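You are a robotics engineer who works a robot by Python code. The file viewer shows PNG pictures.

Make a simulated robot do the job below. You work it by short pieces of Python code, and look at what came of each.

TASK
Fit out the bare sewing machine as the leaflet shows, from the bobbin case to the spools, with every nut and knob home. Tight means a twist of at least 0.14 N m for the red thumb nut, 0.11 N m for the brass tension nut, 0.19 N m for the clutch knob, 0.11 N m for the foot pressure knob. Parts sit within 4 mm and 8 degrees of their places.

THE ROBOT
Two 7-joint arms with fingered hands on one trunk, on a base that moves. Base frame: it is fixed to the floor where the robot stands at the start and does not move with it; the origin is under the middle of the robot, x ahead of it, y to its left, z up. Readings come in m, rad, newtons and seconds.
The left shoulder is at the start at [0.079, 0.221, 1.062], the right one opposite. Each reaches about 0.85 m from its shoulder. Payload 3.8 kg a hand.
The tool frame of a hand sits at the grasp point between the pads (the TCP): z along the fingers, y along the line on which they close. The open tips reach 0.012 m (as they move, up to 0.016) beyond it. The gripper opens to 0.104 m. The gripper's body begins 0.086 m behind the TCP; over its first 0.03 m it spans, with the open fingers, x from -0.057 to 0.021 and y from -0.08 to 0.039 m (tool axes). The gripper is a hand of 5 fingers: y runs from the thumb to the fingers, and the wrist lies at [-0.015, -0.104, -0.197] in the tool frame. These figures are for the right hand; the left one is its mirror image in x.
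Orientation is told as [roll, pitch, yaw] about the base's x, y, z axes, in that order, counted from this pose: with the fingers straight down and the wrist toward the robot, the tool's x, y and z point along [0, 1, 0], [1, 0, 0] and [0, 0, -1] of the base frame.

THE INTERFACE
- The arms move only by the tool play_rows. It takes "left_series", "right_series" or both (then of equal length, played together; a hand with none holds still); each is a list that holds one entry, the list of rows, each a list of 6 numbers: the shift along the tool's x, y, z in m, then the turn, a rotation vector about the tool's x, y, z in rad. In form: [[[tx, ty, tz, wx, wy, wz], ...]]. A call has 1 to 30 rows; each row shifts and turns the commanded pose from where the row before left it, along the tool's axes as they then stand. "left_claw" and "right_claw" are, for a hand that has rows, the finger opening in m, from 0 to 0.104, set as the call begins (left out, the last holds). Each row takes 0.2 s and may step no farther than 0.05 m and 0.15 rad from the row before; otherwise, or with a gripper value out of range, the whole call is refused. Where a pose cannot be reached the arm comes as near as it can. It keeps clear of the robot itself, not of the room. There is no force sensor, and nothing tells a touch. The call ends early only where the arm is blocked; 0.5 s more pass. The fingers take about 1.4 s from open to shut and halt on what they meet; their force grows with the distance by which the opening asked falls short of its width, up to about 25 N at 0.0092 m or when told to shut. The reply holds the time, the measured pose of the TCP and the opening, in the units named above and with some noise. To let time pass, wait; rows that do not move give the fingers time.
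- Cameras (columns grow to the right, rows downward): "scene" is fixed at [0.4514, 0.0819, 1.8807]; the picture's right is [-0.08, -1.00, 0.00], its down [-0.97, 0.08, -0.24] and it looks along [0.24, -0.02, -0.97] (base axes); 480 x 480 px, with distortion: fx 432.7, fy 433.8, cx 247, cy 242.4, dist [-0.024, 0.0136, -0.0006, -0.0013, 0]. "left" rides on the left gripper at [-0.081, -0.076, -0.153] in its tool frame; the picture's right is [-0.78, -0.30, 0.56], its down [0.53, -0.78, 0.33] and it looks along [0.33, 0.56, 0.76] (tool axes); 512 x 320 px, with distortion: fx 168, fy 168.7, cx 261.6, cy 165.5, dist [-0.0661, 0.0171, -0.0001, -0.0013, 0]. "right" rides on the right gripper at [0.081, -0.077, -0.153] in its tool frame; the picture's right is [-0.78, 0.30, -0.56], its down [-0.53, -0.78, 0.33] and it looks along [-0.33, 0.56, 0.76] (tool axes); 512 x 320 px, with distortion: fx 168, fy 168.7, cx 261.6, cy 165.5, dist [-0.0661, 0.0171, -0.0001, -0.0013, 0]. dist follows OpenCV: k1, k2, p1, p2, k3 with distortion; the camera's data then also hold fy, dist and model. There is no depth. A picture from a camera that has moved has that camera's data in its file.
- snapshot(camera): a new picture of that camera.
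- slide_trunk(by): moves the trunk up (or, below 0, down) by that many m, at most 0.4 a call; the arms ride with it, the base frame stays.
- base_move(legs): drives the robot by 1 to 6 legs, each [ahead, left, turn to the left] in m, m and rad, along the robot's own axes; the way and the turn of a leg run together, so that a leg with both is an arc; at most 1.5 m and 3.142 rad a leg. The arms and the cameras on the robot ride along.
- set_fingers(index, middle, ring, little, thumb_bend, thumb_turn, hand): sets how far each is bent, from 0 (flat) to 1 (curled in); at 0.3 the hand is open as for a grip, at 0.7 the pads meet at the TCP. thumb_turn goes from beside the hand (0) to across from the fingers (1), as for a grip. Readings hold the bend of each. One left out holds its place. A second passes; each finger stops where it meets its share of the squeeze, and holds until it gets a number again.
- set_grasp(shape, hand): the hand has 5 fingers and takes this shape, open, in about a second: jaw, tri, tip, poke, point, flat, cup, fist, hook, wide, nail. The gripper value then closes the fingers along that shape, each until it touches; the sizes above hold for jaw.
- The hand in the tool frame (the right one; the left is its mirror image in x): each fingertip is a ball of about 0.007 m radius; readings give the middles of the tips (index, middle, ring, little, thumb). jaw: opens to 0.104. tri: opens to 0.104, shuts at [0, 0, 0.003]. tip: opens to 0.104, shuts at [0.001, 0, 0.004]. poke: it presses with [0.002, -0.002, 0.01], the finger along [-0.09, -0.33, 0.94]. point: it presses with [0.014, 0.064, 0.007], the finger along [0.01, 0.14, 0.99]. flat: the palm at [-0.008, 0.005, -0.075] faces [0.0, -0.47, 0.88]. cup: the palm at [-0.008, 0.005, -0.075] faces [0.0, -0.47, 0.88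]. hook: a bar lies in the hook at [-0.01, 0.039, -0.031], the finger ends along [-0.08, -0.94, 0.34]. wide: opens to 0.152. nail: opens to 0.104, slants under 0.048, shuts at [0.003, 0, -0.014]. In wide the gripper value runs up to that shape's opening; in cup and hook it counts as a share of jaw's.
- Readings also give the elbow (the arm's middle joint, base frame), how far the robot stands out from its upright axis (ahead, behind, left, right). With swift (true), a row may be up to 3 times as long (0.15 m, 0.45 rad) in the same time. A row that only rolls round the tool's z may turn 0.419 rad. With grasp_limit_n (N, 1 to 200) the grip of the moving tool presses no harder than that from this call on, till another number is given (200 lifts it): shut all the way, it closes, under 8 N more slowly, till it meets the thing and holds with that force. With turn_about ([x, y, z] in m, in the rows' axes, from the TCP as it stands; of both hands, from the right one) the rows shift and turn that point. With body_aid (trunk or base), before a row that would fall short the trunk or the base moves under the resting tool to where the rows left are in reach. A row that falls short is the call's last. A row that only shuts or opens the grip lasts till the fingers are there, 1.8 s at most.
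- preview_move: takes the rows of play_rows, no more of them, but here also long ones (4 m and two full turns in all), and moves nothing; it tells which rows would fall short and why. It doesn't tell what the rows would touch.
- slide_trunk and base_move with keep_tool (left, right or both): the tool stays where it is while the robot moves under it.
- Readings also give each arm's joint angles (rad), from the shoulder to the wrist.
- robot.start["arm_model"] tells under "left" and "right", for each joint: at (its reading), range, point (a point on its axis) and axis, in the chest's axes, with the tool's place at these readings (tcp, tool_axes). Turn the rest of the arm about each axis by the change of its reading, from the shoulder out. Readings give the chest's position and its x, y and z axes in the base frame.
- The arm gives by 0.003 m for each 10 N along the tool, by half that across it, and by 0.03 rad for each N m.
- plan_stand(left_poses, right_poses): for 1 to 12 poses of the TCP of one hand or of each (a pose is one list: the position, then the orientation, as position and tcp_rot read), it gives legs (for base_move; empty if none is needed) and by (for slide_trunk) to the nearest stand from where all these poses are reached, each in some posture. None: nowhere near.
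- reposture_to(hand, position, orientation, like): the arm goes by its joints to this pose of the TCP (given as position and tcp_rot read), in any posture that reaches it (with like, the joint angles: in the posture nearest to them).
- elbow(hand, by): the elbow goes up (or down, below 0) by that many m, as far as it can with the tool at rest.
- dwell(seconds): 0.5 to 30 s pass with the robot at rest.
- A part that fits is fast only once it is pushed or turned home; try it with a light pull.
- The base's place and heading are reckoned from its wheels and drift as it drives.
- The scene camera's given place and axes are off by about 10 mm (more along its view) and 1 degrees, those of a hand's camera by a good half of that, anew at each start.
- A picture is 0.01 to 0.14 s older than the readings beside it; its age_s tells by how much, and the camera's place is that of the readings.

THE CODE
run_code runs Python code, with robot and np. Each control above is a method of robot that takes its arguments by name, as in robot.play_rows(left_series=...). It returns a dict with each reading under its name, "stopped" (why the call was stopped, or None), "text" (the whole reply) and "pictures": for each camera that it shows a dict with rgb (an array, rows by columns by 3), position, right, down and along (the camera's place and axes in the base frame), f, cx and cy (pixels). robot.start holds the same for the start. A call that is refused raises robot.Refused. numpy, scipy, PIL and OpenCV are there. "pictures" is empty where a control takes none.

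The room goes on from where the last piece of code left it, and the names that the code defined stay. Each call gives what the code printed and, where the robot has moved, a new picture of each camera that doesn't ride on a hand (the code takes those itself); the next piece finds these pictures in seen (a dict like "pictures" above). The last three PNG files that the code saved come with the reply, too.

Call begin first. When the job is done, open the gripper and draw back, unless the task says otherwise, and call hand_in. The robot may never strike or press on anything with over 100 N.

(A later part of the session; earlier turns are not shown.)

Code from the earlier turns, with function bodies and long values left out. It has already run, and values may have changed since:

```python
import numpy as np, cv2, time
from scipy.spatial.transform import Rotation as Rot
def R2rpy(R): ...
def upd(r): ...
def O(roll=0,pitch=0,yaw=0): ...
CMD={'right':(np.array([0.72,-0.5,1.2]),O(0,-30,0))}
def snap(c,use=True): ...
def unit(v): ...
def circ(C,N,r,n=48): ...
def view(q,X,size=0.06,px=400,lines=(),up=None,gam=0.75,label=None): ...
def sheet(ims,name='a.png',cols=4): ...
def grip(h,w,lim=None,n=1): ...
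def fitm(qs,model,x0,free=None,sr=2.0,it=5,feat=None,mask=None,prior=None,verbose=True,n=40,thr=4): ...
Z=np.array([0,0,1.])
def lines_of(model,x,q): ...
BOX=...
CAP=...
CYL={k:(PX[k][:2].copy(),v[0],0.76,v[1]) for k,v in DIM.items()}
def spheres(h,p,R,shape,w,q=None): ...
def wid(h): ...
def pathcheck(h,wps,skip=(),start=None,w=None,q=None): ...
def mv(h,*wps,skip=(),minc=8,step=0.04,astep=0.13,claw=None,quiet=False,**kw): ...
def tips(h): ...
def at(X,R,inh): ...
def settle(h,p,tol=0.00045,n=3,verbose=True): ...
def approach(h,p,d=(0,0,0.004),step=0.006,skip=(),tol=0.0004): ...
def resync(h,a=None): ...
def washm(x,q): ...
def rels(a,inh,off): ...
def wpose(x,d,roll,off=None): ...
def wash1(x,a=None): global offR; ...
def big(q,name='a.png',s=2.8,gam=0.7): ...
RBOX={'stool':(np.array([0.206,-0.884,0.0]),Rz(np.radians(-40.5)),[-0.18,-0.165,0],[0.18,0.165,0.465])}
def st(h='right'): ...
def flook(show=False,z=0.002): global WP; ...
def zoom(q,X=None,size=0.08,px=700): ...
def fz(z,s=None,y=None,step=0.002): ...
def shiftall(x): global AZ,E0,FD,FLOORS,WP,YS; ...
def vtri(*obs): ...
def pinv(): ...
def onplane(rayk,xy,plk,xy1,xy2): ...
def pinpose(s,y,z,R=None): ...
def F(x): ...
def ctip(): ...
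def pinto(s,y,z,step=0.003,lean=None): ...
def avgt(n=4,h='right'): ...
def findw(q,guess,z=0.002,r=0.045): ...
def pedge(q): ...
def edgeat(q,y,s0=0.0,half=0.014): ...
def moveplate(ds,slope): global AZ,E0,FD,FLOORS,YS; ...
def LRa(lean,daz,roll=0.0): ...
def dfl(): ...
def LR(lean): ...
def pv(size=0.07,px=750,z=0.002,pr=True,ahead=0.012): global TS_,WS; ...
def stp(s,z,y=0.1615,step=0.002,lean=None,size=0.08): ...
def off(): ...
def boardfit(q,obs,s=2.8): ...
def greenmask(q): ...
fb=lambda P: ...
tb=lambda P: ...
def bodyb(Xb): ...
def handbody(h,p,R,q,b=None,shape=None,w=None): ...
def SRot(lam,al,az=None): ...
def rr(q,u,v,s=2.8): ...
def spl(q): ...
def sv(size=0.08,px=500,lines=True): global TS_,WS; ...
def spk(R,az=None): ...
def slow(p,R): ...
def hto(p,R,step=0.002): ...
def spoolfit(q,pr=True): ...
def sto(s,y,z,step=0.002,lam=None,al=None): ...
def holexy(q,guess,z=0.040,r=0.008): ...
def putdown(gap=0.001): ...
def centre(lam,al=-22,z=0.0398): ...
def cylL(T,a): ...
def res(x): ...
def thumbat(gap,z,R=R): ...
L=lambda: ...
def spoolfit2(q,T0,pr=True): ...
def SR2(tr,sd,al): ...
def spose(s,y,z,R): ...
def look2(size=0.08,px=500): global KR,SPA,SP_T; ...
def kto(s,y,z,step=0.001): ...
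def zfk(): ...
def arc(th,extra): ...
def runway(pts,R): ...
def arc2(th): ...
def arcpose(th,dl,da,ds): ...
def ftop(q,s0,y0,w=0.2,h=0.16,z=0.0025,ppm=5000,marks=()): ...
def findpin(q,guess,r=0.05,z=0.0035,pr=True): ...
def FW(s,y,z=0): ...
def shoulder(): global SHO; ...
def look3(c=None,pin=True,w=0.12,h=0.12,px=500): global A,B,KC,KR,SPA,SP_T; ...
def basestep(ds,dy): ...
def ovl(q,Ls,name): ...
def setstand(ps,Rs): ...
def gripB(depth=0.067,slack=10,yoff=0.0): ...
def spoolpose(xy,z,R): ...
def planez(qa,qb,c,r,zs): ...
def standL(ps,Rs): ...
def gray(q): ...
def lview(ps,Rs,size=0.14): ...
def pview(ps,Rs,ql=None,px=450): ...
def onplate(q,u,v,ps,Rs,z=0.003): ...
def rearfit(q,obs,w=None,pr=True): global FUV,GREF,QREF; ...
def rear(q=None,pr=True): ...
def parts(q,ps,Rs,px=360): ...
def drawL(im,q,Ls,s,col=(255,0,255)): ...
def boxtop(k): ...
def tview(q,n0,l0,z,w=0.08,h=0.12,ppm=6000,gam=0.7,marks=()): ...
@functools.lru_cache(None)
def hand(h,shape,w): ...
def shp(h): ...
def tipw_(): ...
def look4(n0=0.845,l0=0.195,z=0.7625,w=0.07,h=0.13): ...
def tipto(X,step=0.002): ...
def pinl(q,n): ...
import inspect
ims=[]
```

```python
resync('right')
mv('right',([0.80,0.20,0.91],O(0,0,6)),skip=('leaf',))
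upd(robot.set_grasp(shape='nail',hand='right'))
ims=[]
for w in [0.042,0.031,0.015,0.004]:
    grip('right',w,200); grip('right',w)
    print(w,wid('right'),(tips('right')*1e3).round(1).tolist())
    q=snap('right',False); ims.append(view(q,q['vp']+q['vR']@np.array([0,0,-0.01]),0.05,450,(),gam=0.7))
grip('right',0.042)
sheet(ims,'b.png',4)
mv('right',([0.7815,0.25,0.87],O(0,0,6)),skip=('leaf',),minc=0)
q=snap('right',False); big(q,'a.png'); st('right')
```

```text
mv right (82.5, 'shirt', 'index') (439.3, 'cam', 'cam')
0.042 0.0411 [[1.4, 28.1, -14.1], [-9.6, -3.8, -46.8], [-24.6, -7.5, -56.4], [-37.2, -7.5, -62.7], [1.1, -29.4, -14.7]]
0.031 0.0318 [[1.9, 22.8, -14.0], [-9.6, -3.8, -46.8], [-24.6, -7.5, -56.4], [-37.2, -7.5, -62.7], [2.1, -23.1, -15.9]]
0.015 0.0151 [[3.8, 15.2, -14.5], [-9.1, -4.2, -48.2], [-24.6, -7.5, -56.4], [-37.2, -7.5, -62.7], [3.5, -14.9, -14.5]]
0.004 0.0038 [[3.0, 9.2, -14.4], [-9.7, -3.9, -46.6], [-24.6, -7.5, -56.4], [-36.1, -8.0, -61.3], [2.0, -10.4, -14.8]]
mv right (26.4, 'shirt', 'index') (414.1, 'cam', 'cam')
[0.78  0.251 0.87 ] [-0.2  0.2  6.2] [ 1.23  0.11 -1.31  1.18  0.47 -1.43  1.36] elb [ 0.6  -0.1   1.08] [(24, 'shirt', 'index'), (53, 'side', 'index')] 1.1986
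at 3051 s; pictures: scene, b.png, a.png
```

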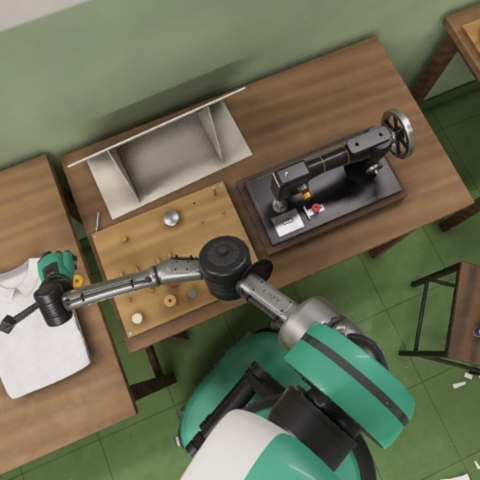

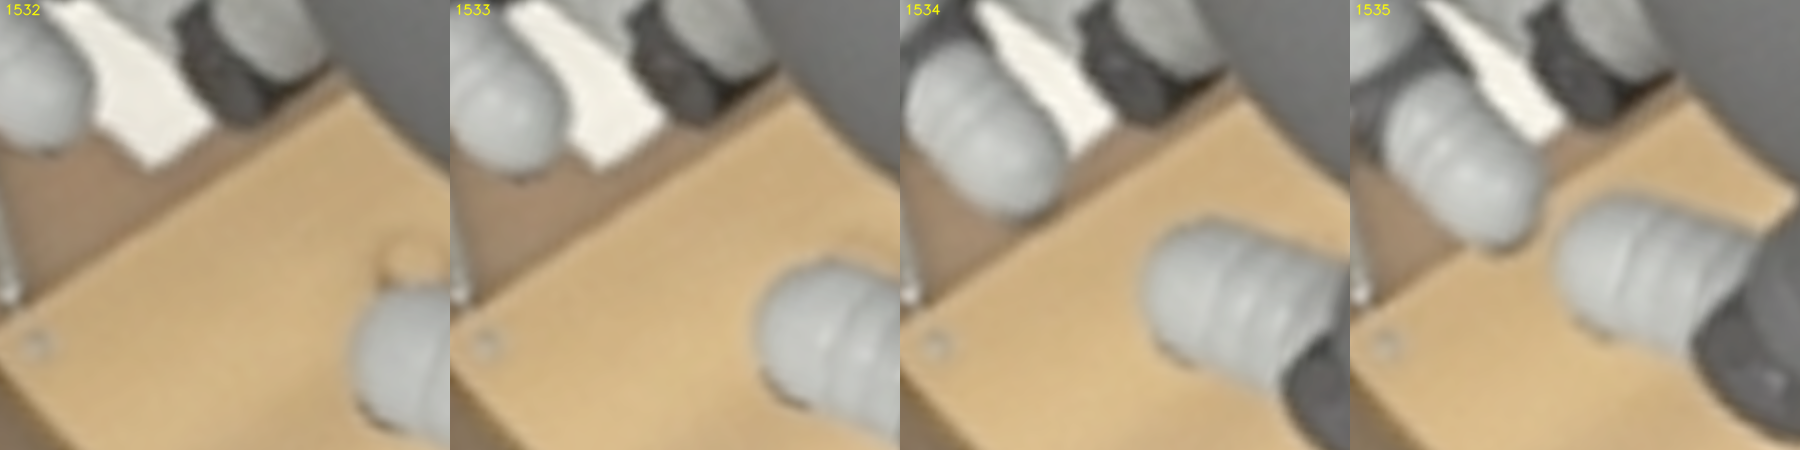

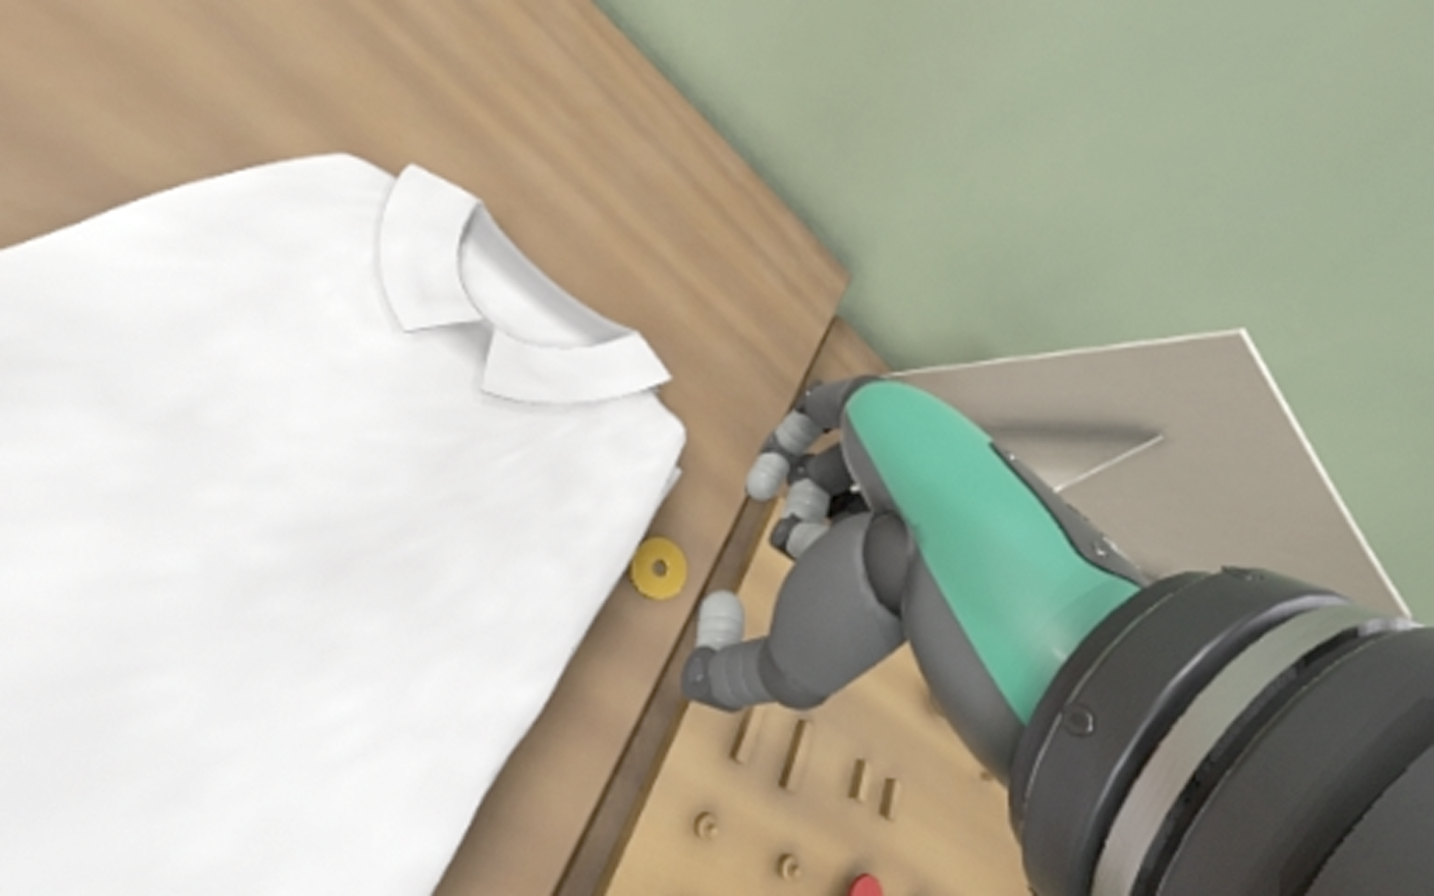

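```python
qs=[snap('right',False)]
for p,yaw in [([0.74,0.22,0.86],6),([0.83,0.20,0.86],6),([0.80,0.15,0.86],6),([0.7815,0.248,0.835],6)]:
    mv('right',(p,O(0,0,yaw)),skip=('leaf','shirt'),minc=5,step=0.02); qs.append(snap('right',False))
wworld=lambda x,q:[(circ(x[:3],Z,x[3]-0.0002,60),'hull',0),(circ(x[:3]-Z*0.0027,Z,x[3]-0.0002,60),'hull',0),(circ(x[:3],Z,x[4],24),'all',0)]
xw=np.array([0.7815,0.250,0.8087,0.01575,0.00425])
sheet([view(q,xw[:3],0.05,350,lines_of(wworld,xw,q)) for q in qs],'b.png',5)
WQ=qs
```

```text
mv right (42.0, 'side', 'index') (407.6, 'cam', 'cam')
mv right (42.0, 'side', 'index') (417.6, 'cam', 'cam')
mv right (50.7, 'side', 'index') (482.0, 'cam', 'cam')
mv right (17.0, 'side', 'index') (427.6, 'cam', 'thumb')
at 3056 s; pictures: scene, b.png
```

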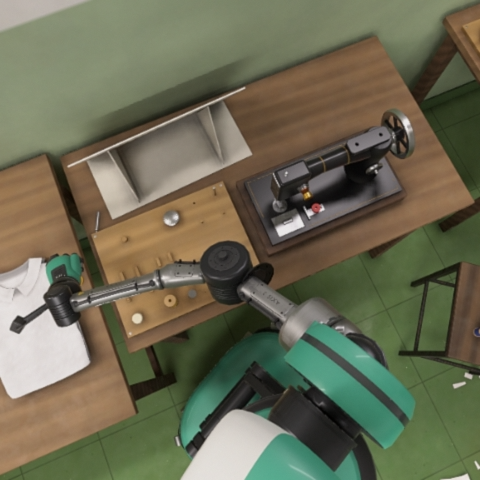

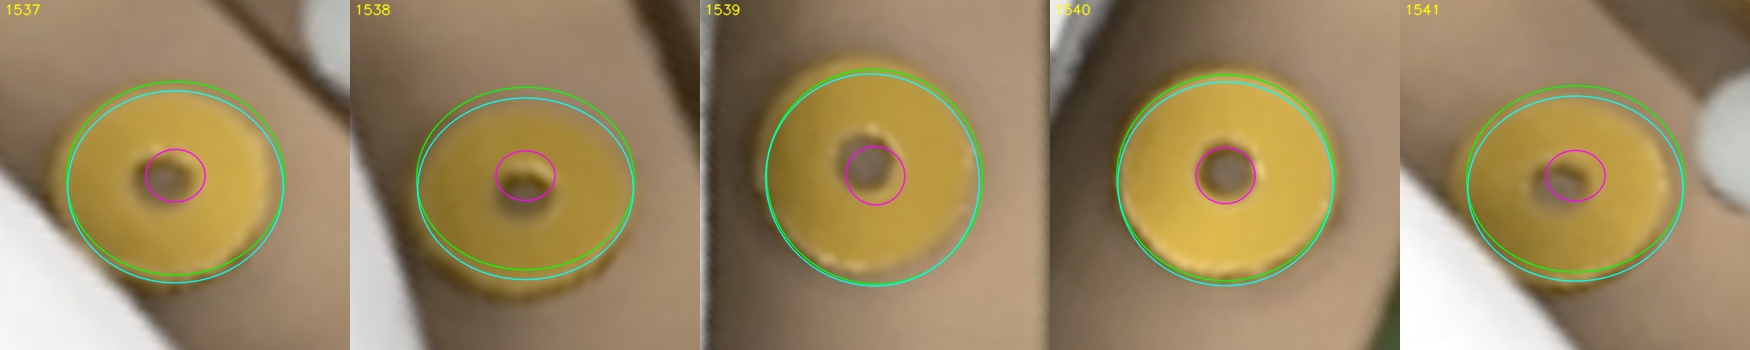

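```python
yel=lambda v:(v[...,1]-v[...,2])*1.5
wworld=lambda x,q:[(circ(x[:3],Z,x[3],60),'hull',1),(circ(x[:3]-Z*0.0027,Z,x[3],60),'hull',1)]
xw=np.array([0.7825,0.251,0.806,0.016])
for k in range(2): xw=fitm(WQ,wworld,xw,feat=yel,sr=3)
for q in WQ:
    y=fitm([q],wworld,xw,free=[0,1,3],feat=yel,sr=2,verbose=False); print(q['id'],(y*1e3).round(1))
sheet([view(q,xw[:3],0.05,350,lines_of(wworld,xw,q)) for q in WQ],'b.png',5)
```

```text
fit [0.7843 0.2506 0.8037 0.0155] n 307 med px 0.19
fit [0.7843 0.2506 0.8037 0.0155] n 307 med px 0.18
1537 [784.3 250.1 803.7  15.4]
1538 [782.1 250.5 803.7  15.4]
1539 [784.4 250.7 803.7  15.6]
1540 [784.  250.7 803.7  15.6]
1541 [784.3 250.6 803.7  15.4]
at 3056 s; pictures: b.png
```

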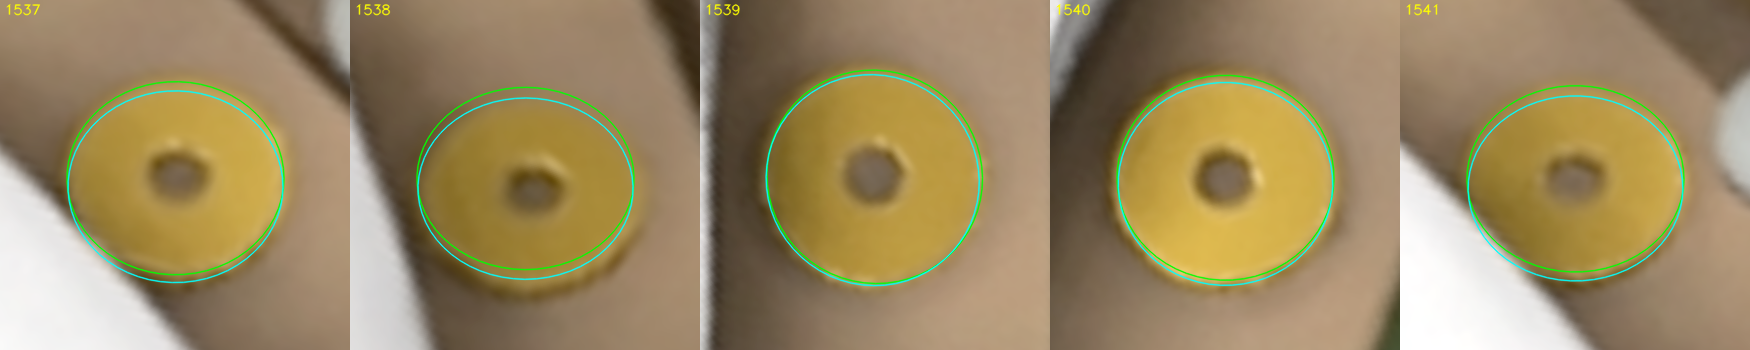

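```python
BOX['side'][1][2]=0.801 if isinstance(BOX['side'][1],(list,np.ndarray)) else None
print(BOX['side'],BOX['shirt'])
OFFS=[]
NP=np.array([0.002,-0.0003,-0.0145])
def lk(C,size=0.08,px=450,lines=None):
    q=snap('right',False); OFFS.append(q['vp']-CMD['right'][0]); T=tips('right')[[0,4]]; o=np.mean(OFFS[-3:],0)
    print(q['id'],'pinch',((CMD['right'][0]+o+CMD['right'][1]@T.mean(0))*1e3).round(1),'tips',(T*1e3).round(1).tolist(),'off',(OFFS[-1]*1e3).round(1))
    ims.append(view(q,C,size,px,lines(q) if lines else (),gam=0.75)); return q
def pto(X,pt,step=0.002,R=None):
    R=CMD['right'][1] if R is None else R; o=np.mean(OFFS[-3:],0) if OFFS else 0; return hto(at(X,R,pt)-o,R,step)
ims=[]; WCs=xw[:3].copy()
mv('right',(at([0.7843,0.2502,0.835],O(0,0,2),NP),O(0,0,2)),skip=('leaf','shirt'),minc=3,step=0.01); lk(WCs); st('right')
pto([0.7843,0.2502,0.820],NP,0.004); lk(WCs)
pto([0.7843,0.2502,0.812],NP,0.003); q=lk(WCs); big(q,'a.png')
sheet(ims,'b.png',3)
```

```text
(array([0.42 , 0.221, 0.775]), array([1.145, 1.97 , 0.801])) (array([0.57 , 0.274, 0.8  ]), array([0.86, 0.49, 0.84]))
mv right (8.5, 'side', 'index') (431.2, 'cam', 'thumb')
1542 pinch [783.2 249.2 835.7] tips [[0.5, 27.7, -14.6], [1.8, -28.7, -15.8]] off [-0.9 -0.2 -0. ]
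[0.784 0.248 0.821] [0.1 0.2 2.1] [ 1.17  0.06 -1.34  1.04  0.41 -1.36  1.44] elb [ 0.59 -0.09  1.06] [(9, 'shirt', 'index'), (9, 'side', 'mid')] 1.1993
1543 pinch [783.7 249.1 820.8] tips [[0.5, 27.7, -14.6], [1.8, -28.7, -15.8]] off [-1.8 -0.6  0.2]
1544 pinch [784.1 249.7 812.8] tips [[0.5, 27.7, -14.6], [1.8, -28.7, -15.8]] off [-1.3  0.6  0.5]
at 3059 s; pictures: scene, a.png, b.png
```

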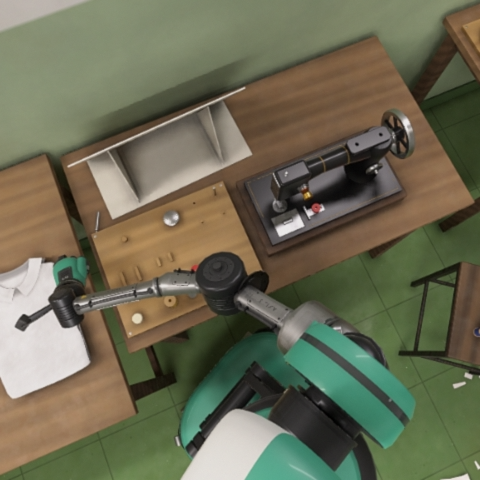

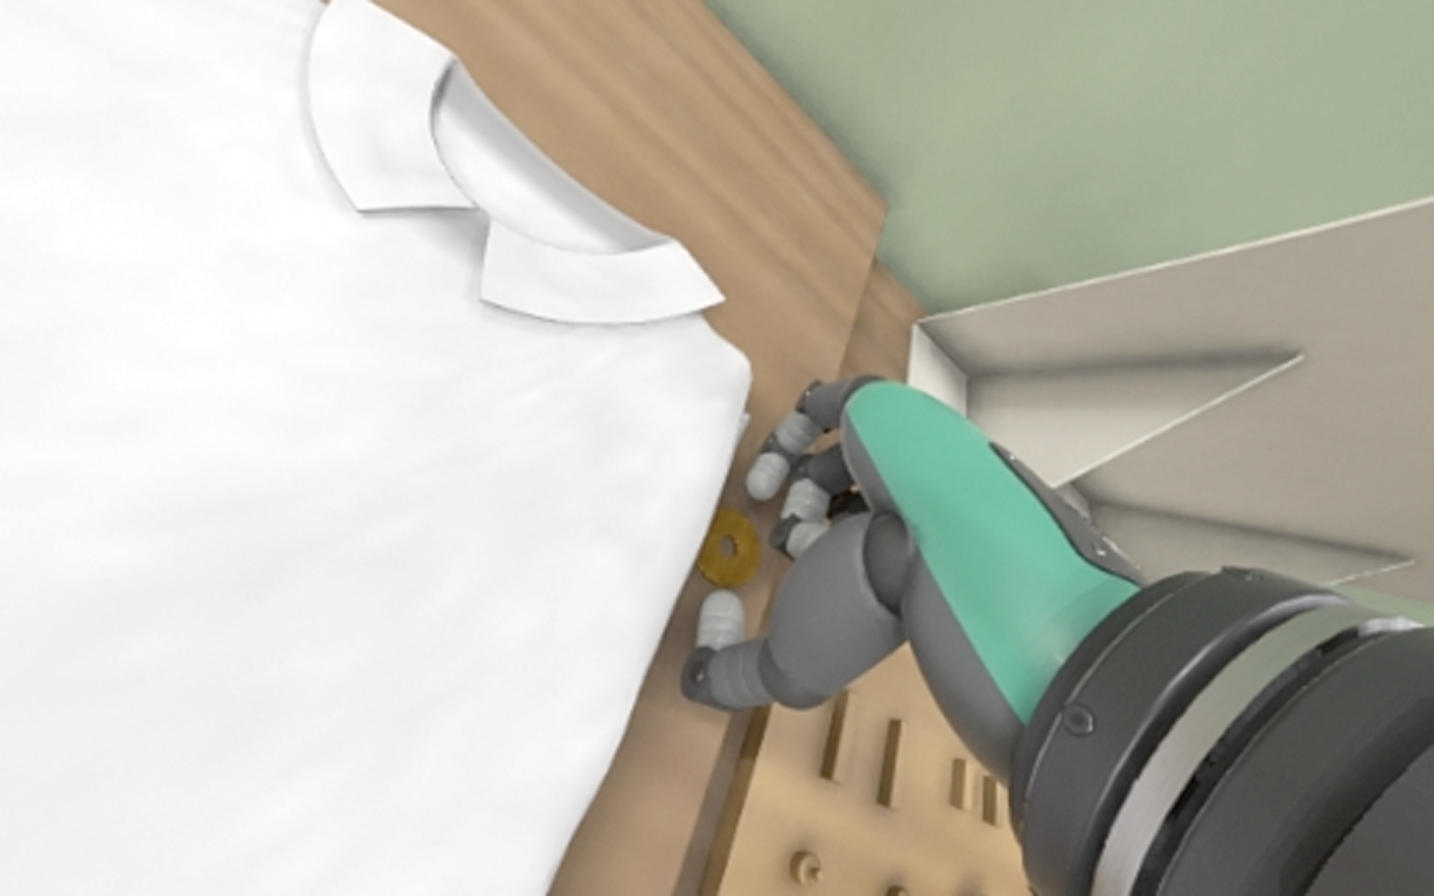

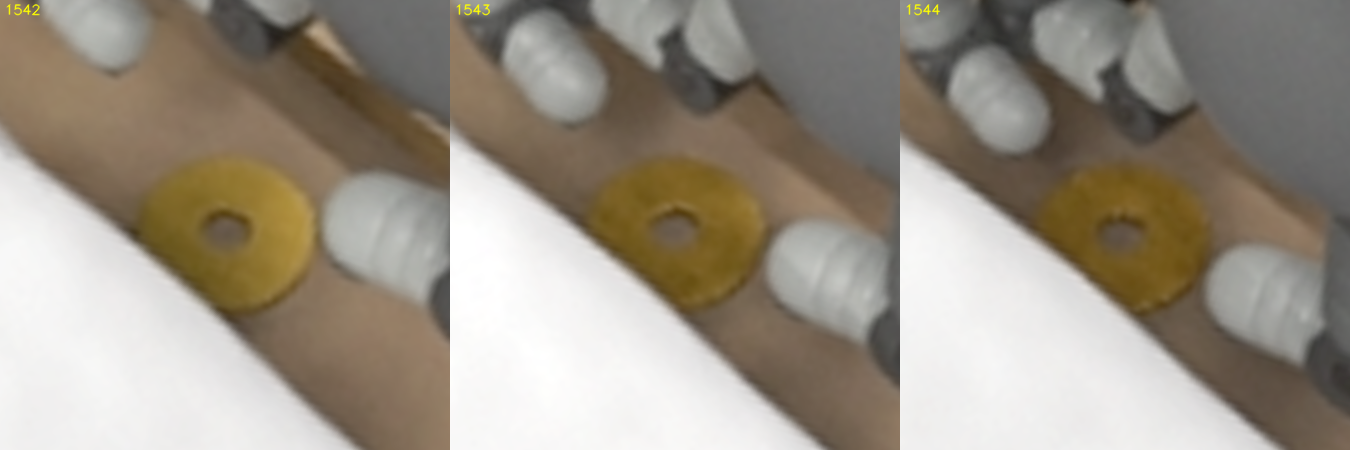

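```python
ims=[]
o0=np.mean(OFFS[-3:],0)
for z in [0.8095,0.808,0.8065,0.8055]:
    hto(at([0.7843,0.2504,z],CMD['right'][1],NP)-o0,CMD['right'][1],0.001); lk(WCs,0.07,400)
sheet(ims,'b.png',4)
```

```text
1545 pinch [783.9 249.5 810.3] tips [[0.5, 27.7, -14.6], [1.8, -28.7, -15.8]] off [-1.6 -0.1  0.2]
1546 pinch [783.4 249.8 809.2] tips [[0.5, 27.7, -14.6], [1.8, -28.7, -15.8]] off [-3.2  0.1  1.3]
1547 pinch [782.9 249.6 808.3] tips [[0.5, 27.7, -14.6], [1.8, -28.7, -15.8]] off [-2.9  0.1  2.4]
1548 pinch [782.6 249.7 808.2] tips [[0.5, 27.7, -14.6], [1.8, -28.7, -15.8]] off [-2.7  0.3  3. ]
at 3062 s; pictures: scene, b.png
```

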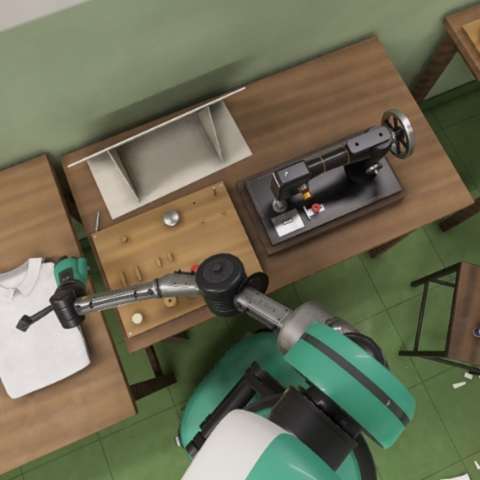

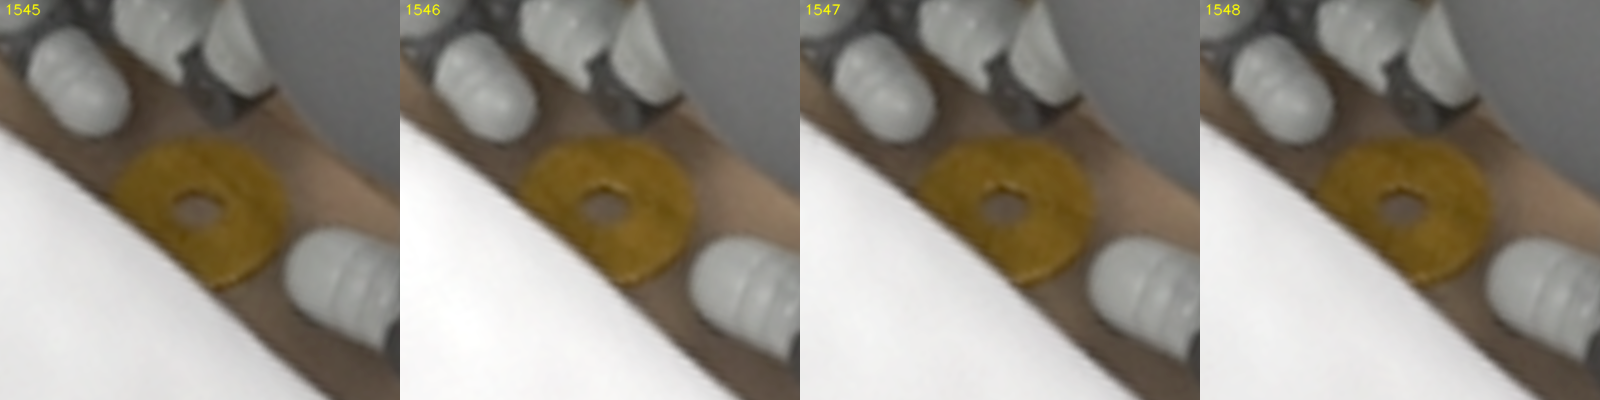

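```python
ims=[]
hto(at([0.785,0.2504,0.807],CMD['right'][1],NP)-o0,CMD['right'][1],0.001); lk(WCs,0.07,400)
r=grip('right',0.0,5); print(wid('right')); lk(WCs,0.07,400)
grip('right',0.0,5,3); print(wid('right')); 
p,R=CMD['right']; hto(p+Z*0.006,R,0.003); lk(WCs,0.07,400); print(wid('right'))
sheet(ims,'b.png',3)
```

```text
1549 pinch [783.4 249.8 809.8] tips [[0.5, 27.7, -14.6], [1.8, -28.7, -15.8]] off [-2.8  0.2  1.7]
0.0241
1550 pinch [782.5 250.8 808.7] tips [[2.9, 18.0, -13.9], [1.5, -21.3, -14.6]] off [-2.1  0.1  1.9]
0.0235
1551 pinch [783.3 251.2 813.8] tips [[3.7, 18.7, -13.8], [1.7, -21.1, -15.1]] off [-1.6 -0.2 -0.3]
0.0232
at 3065 s; pictures: scene, b.png
```

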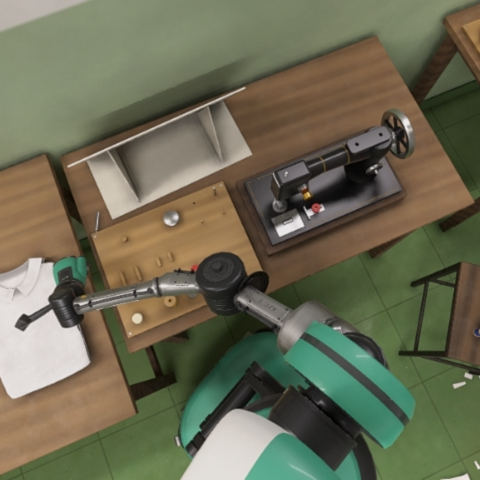

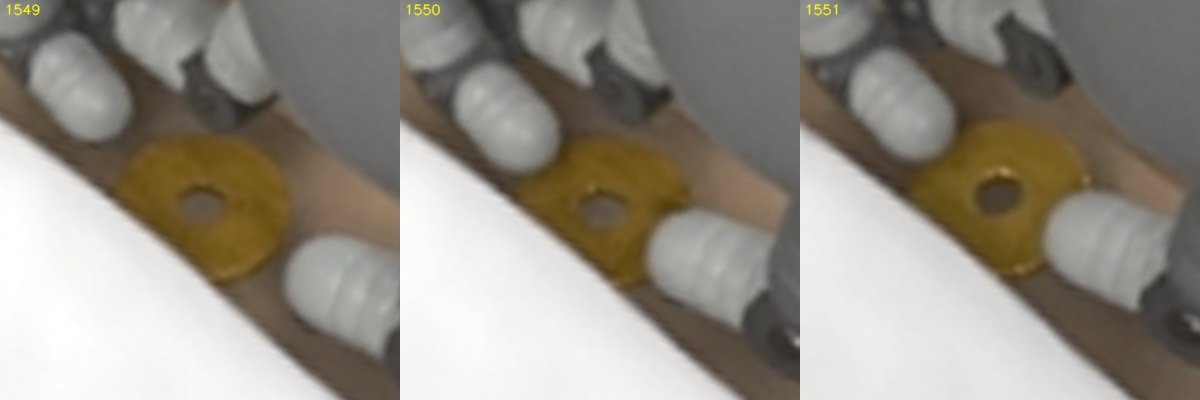

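```python
ims=[]
def lkh(size=0.06,px=400,lines=None):
    p,R=CMD['right']; return lk(p+R@np.array([0.002,-0.001,-0.008]),size,px,lines)
q0=lkh()
p,R=CMD['right']; hto(p+Z*0.008,R,0.004); q1=lkh()
upd(robot.dwell(seconds=4)); q2=lkh(); print(wid('right'))
xh=np.array([0.002,-0.001,-0.0085,0,0,0.0157,0.0027,0.00425])
def wmh(x,q):
    C=q['vp']+q['vR']@x[:3]; z=q['vR']@unit([x[3],x[4],1])
    return [(circ(C-z*x[6]/2,z,x[5],60),'hull',1),(circ(C+z*x[6]/2,z,x[5],60),'hull',1),(circ(C-z*x[6]/2,z,x[7],24),'all',0)]
for q in (q0,q1,q2): ims.append(view(q,q['vp']+q['vR']@xh[:3],0.06,400,lines_of(wmh,xh,q)))
sheet(ims,'b.png',3)
```

```text
1552 pinch [783.7 251.1 813.1] tips [[3.7, 18.7, -13.8], [1.7, -21.1, -15.1]] off [-1.6 -0.2 -0.3]
1553 pinch [783.5 251.  820.8] tips [[3.7, 18.7, -13.8], [1.7, -21.1, -15.1]] off [-2.6  0.1  1. ]
1554 pinch [782.8 251.8 819.8] tips [[4.3, 17.9, -12.7], [2.5, -21.1, -13.4]] off [-2.4  0.   0.8]
0.0231
at 3070 s; pictures: scene, b.png
```

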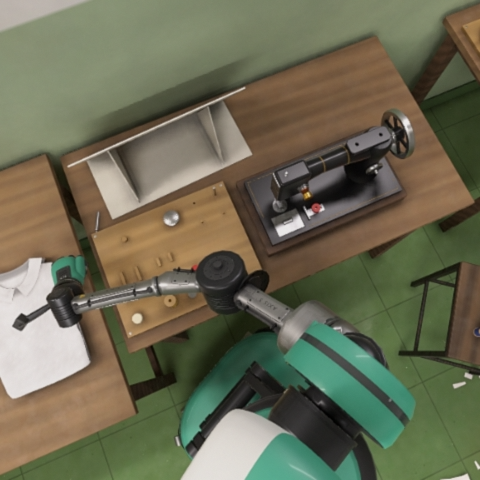

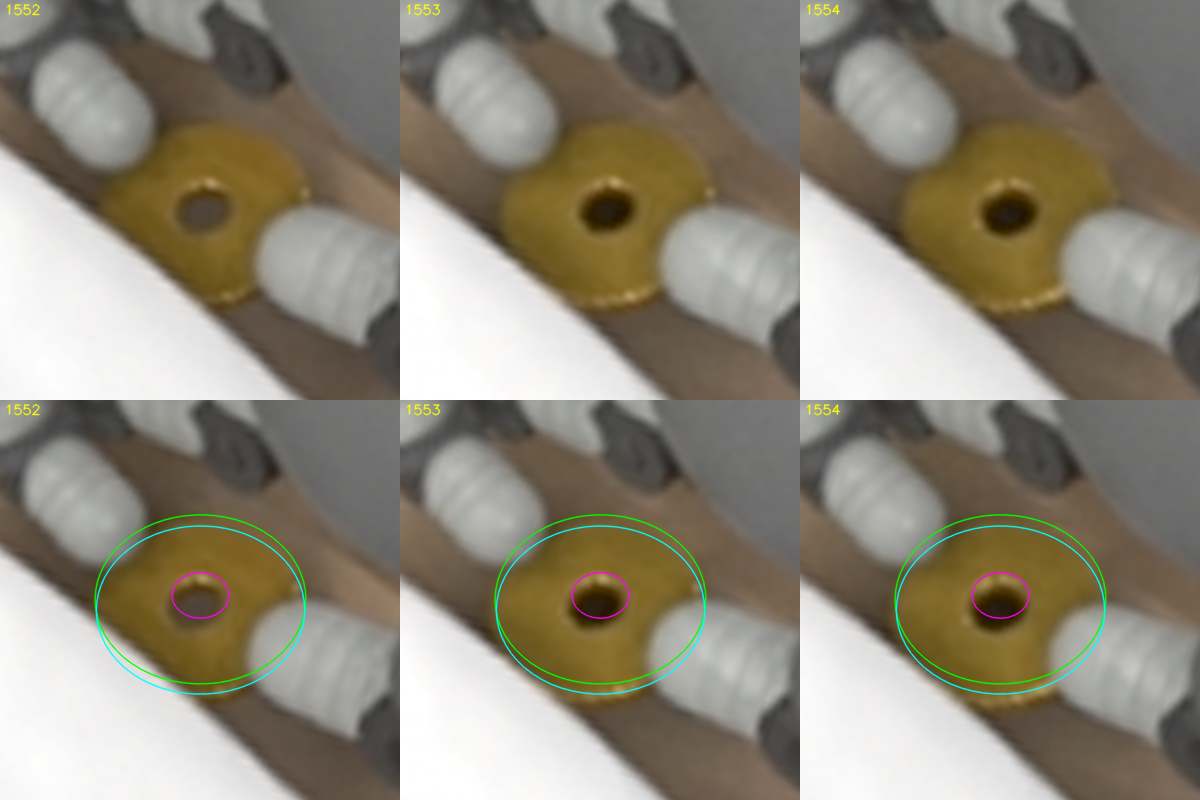

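```python
ims=[]
p,R=CMD['right']
print(pathcheck('right',[(np.array([0.78,0.12,0.825]),O(0,0,8)),(np.array([0.73,-0.05,0.825]),O(0,0,15)),(np.array([0.687,-0.093,0.81]),O(0,0,15))],('leaf','shirt','side')))
mv('right',(p+np.array([0,-0.01,0.006]),R),([0.78,0.12,0.82],O(0,0,8)),skip=('leaf','shirt','side'),minc=3,step=0.015); q0=lkh(); print(wid('right'))
sheet(ims,'b.png',1); print(CYL['washerpeg'],CYL['wpeg'])
```

```text
((13.5, 'washerpeg', 'thumb'), (447.4, 'cam', 'thumb'), 0.0)
mv right (17.3, 'railA', 'thumb') (442.7, 'cam', 'thumb')
1555 pinch [775.8 123.2 834.2] tips [[4.3, 17.9, -12.7], [2.5, -21.1, -13.4]] off [-1.4  0.2  1.5]
0.0231
(array([ 0.6863, -0.0924]), 0.009, 0.76, 0.788) ((0.856, 0.116), 0.007, 0.774, 0.787)
at 3073 s; pictures: scene, b.png
```

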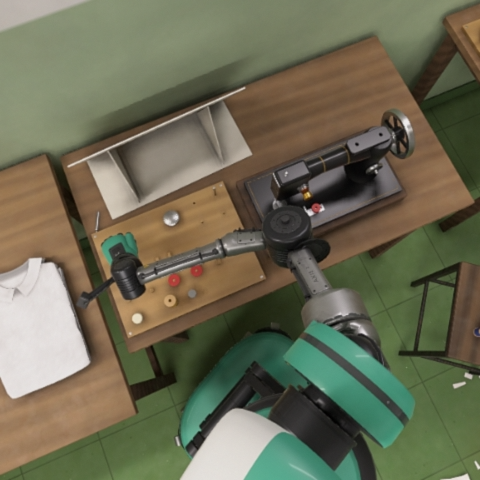

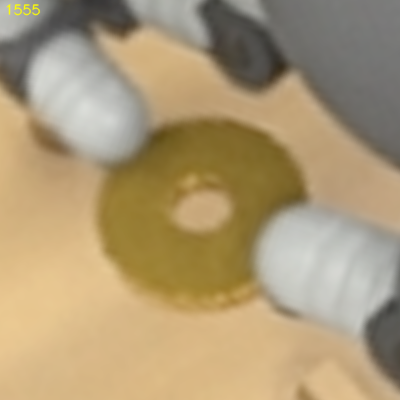

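```python
ims=[]; PQ=[]
PEG=np.array([0.6868,-0.0927,0.7862])
for p,yaw in [([0.74,-0.10,0.815],15),([0.69,-0.15,0.81],15),([0.685,-0.094,0.81],15)]:
    mv('right',(p,O(0,0,yaw)),skip=('leaf',),minc=3,step=0.02); q=snap('right',False); PQ.append(q); OFFS.append(q['vp']-CMD['right'][0])
    ims.append(view(q,PEG,0.04,400,[circ(PEG,Z,0.0035),circ(PEG-Z*0.005,Z,0.009)]))
st('right')
T=(tips('right')[[0,4]]); print(T)
def wmask(T,r=0.0085):
    def m(q,P,j):
        Tw=q['vp']+T@q['vR'].T; v=q['position']-P; v/=np.linalg.norm(v,axis=1)[:,None]
        D=Tw[None]-P[:,None]; s=(D*v[:,None]).sum(2); dist=np.linalg.norm(D-s[...,None]*v[:,None],axis=2)
        return (dist>r).all(1)
    return m
wmh=lambda x,q:washm(x,q)[:3]
xh=np.array([0.002,-0.001,-0.0075,0,0,0.0159,0.0027,0.00425])
xh=fitm(PQ,wmh,xh,free=[0,1,3,4],mask=wmask(T,0.009),sr=2)
for q in PQ: ims.append(view(q,q['vp']+q['vR']@xh[:3],0.05,400,lines_of(wmh,xh,q)))
sheet(ims,'b.png',3)
```

```text
OFF [-0.0036  0.0001  0.0024] [-0.0059  0.0026  0.0022]
time_s: 3075.9
left_position: [0.27, 0.7982, 1.1487]
left_tcp_rot: [-0.001, -0.524, 0.625]
left_grip_width: 0.0203
left_shape: nail
left_bend: [0.72, 0.93, 0.95, 0.96, 0.5, 1.0]
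left_fingertips: [[-0.0032, 0.0165, -0.0125], [0.0084, -0.0038, -0.047], [0.0259, -0.0073, -0.0551], [0.0364, -0.0086, -0.
mv right (18.9, 'railB', 'thumb') (523.8, 'cam', 'cam')
mv right (25.0, 'board', 'index') (613.6, 'cam', 'arm')
mv right (12.8, 'washerpeg', 'index') (571.9, 'cam', 'arm')
[ 0.683 -0.093  0.812] [-0.4  0.3 15.1] [ 0.78  1.37 -1.34  2.33  0.3  -1.09  1.48] elb [ 0.53 -0.43  1.13] [(14, 'washerpeg', 'index'), (28, 'board', 'index')] 1.1991
[[ 0.0043  0.0179 -0.0127]
 [ 0.0025 -0.0211 -0.0134]]
fit [ 0.0033 -0.0018 -0.0075 -0.1636  0.0324  0.0159  0.0027  0.0043] n 191 med px 0.18
at 3079 s; pictures: scene, b.png
```

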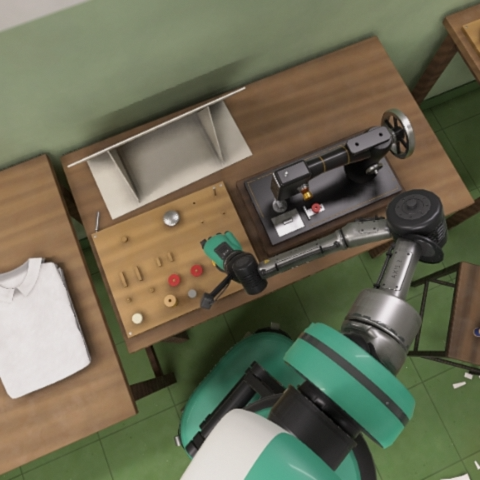

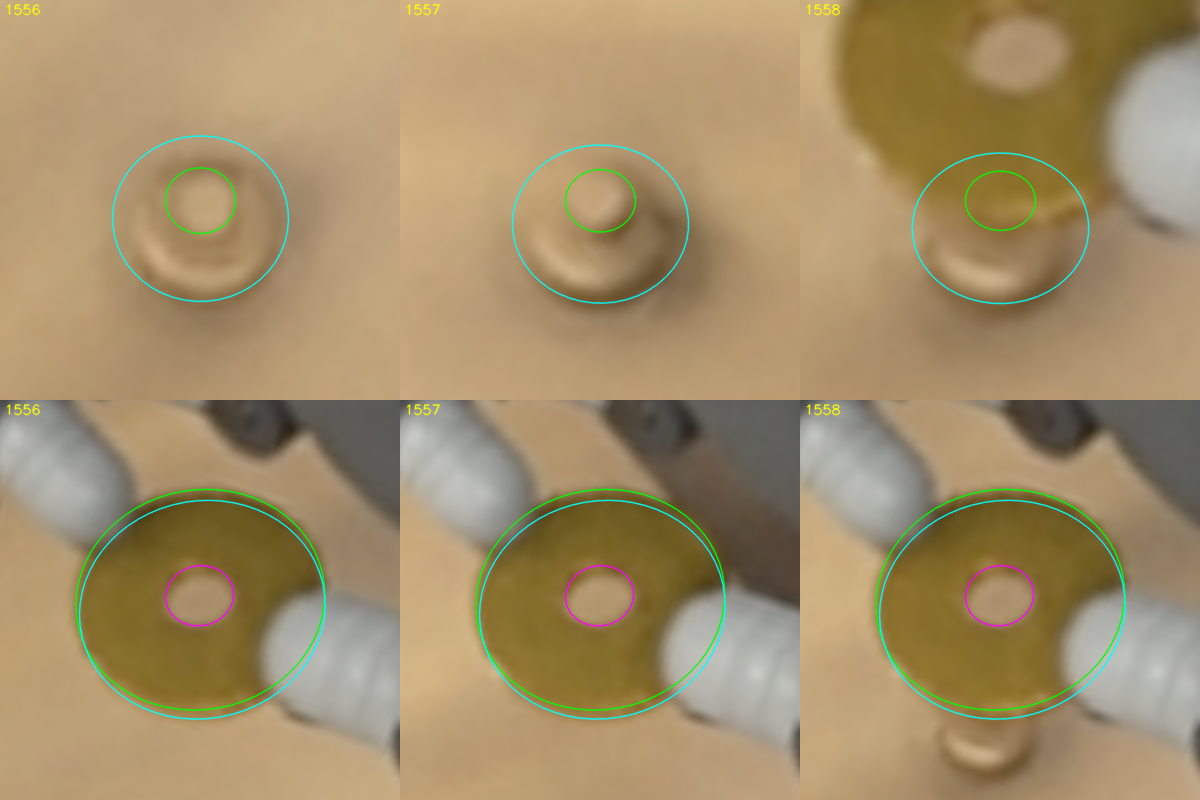

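```python
ims=[]
nW=unit([xh[3]*0.7,xh[4]*0.7,1]); Rl=Rot.align_vectors([nW],[[0,0,1.]])[0].as_matrix(); Rh=O(0,0,17)@Rl.T
print(np.degrees(R2rpy(Rh)))
def wl(q): return lines_of(wmh,xh,q)+[circ(PEG,Z,0.0035)]
def wstep(X,step=0.002):
    global xh
    pto(X,xh[:3],step,Rh); q=snap('right',False); OFFS.append(q['vp']-CMD['right'][0])
    xh=fitm([q],wmh,xh,free=[0,1,3,4],mask=wmask(tips('right')[[0,4]],0.009),sr=2,verbose=False)
    C=q['vp']+q['vR']@xh[:3]; print(q['id'],'C-peg',((C-PEG)*1e3).round(1),'xh',(xh[:3]*1e3).round(1),xh[3:5].round(3),'off',(OFFS[-1]*1e3).round(1))
    ims.append(view(q,C,0.045,400,wl(q))); ims.append(view(q,C,0.02,400,(),gam=0.9)); return q
q=wstep(PEG+Z*0.016,0.004); q=wstep(PEG+Z*0.007); q=wstep(PEG+Z*0.003,0.001)
sheet(ims[0::2]+ims[1::2],'b.png',3)
```

```text
[ 6.5346  1.2898 17.0736]
1559 C-peg [ 1.   1.  17.3] xh [ 3.3 -1.4 -7.5] [-0.165 -0.022] off [-1.6  0.9  3.8]
1560 C-peg [-0.1  0.2  6.9] xh [ 3.3 -1.5 -7.5] [-0.183  0.046] off [-1.5  0.5  2.6]
1561 C-peg [1.  0.9 4.3] xh [ 3.4 -1.4 -7.5] [-0.176 -0.009] off [-0.8  1.4  4.2]
at 3083 s; pictures: scene, b.png
```

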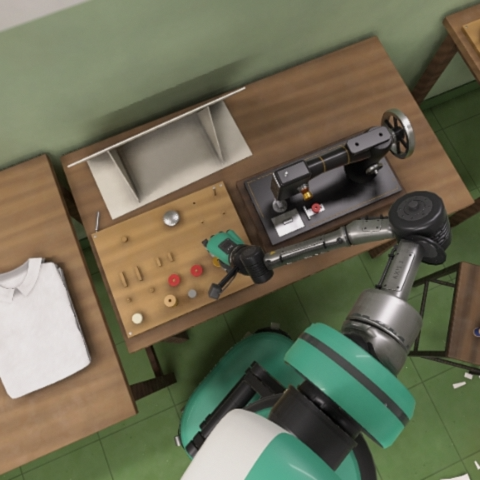

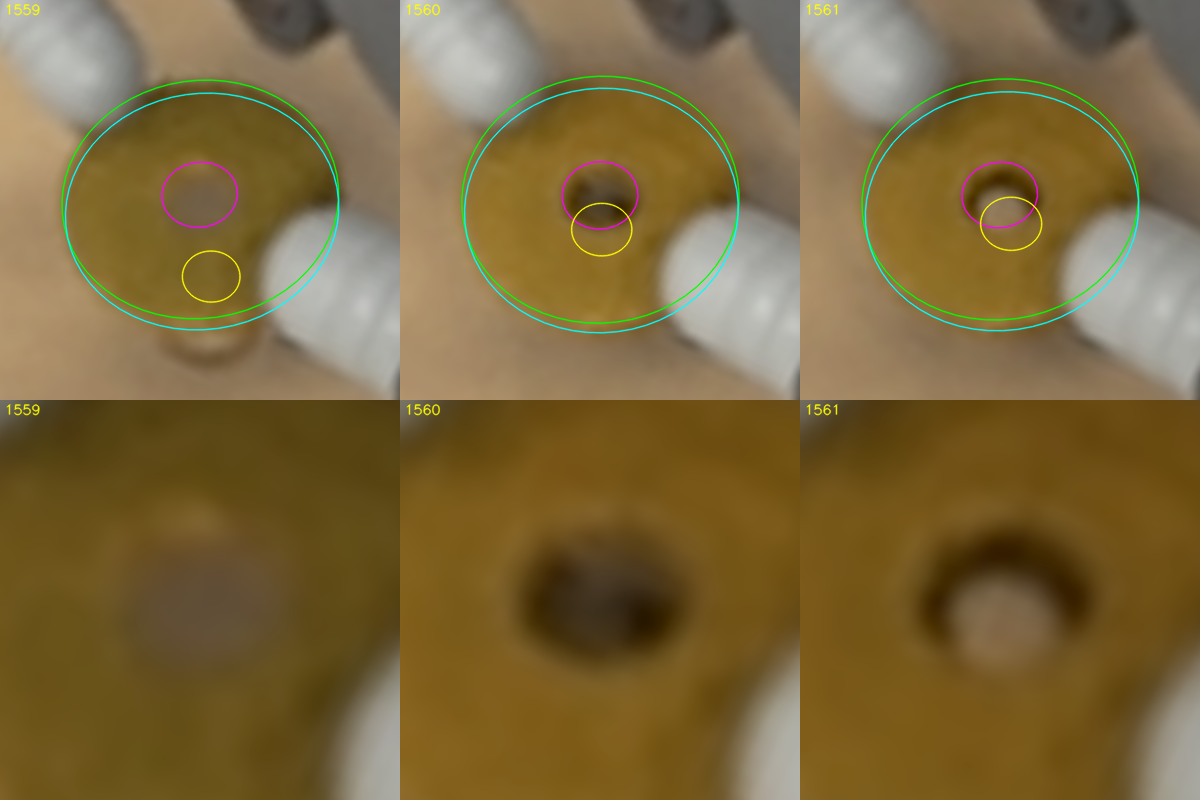

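```python
ims=[]
def wrel(d,step=0.001):
    global xh
    p,R=CMD['right']; hto(p+np.array(d),R,step); q=snap('right',False); OFFS.append(q['vp']-CMD['right'][0])
    xh=fitm([q],wmh,xh,free=[0,1,3,4],mask=wmask(tips('right')[[0,4]],0.009),sr=2,verbose=False)
    C=q['vp']+q['vR']@xh[:3]; print(q['id'],'C-peg',((C-PEG)*1e3).round(1),'xh',(xh[:3]*1e3).round(1),xh[3:5].round(3),'off',(OFFS[-1]*1e3).round(1))
    ims.append(view(q,C,0.045,400,wl(q))); ims.append(view(q,C,0.02,400,(),gam=0.9)); return q
for i in range(3): wrel([0,0,-0.0015])
sheet(ims[0::2]+ims[1::2],'b.png',3)
```

```text
1562 C-peg [-0.  -0.3  1.6] xh [ 3.6 -1.3 -7.5] [-0.223 -0.136] off [-1.9 -0.   3. ]
1563 C-peg [-0.2 -0.1 -0.1] xh [ 3.4 -1.3 -7.5] [-0.171 -0.063] off [-2.1  0.3  2.9]
1564 C-peg [-0.1  0.2 -0.1] xh [ 3.8 -1.  -7.5] [-0.271 -0.171] off [-2.2  0.3  4.3]
at 3085 s; pictures: scene, b.png
```

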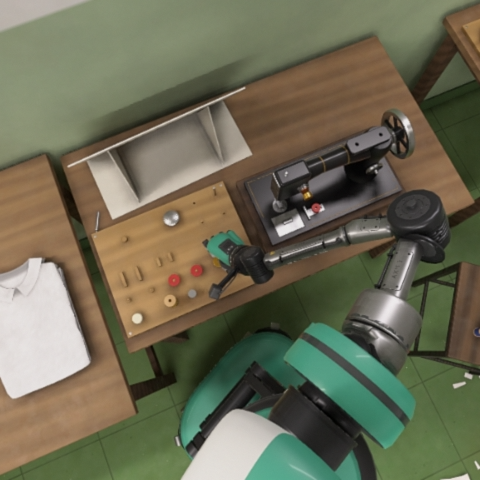

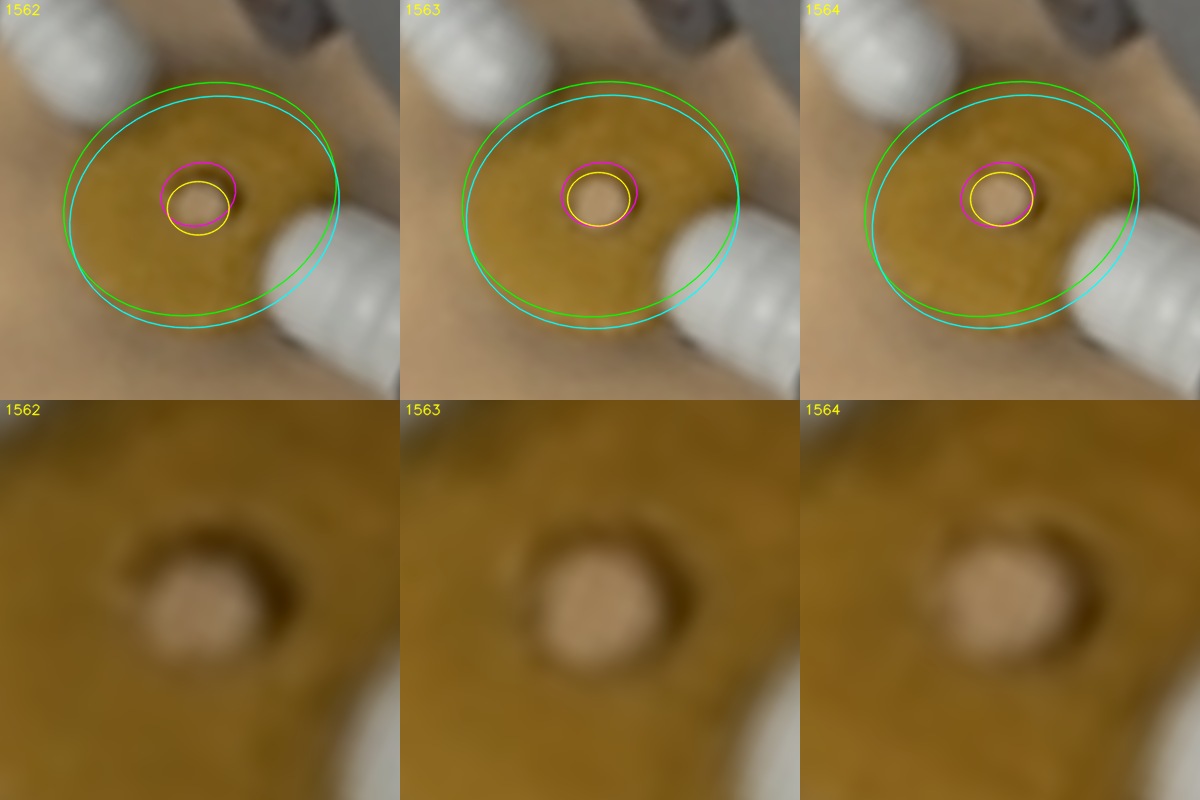

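```python
ims=[]
wrel([0,0,-0.002])
grip('right',0.042,200); q=snap('right',False); ims.append(view(q,PEG,0.045,400))
p,R=CMD['right']; hto(p+Z*0.03,R,0.005); q=snap('right',False); ims.append(view(q,PEG,0.045,400))
sheet(ims,'b.png',4)
```

```text
1565 C-peg [ 0.1 -0.7 -0.5] xh [ 2.6 -1.1 -7.5] [-0.132 -0.067] off [-2.2  0.5  6. ]
at 3088 s; pictures: scene, b.png
```

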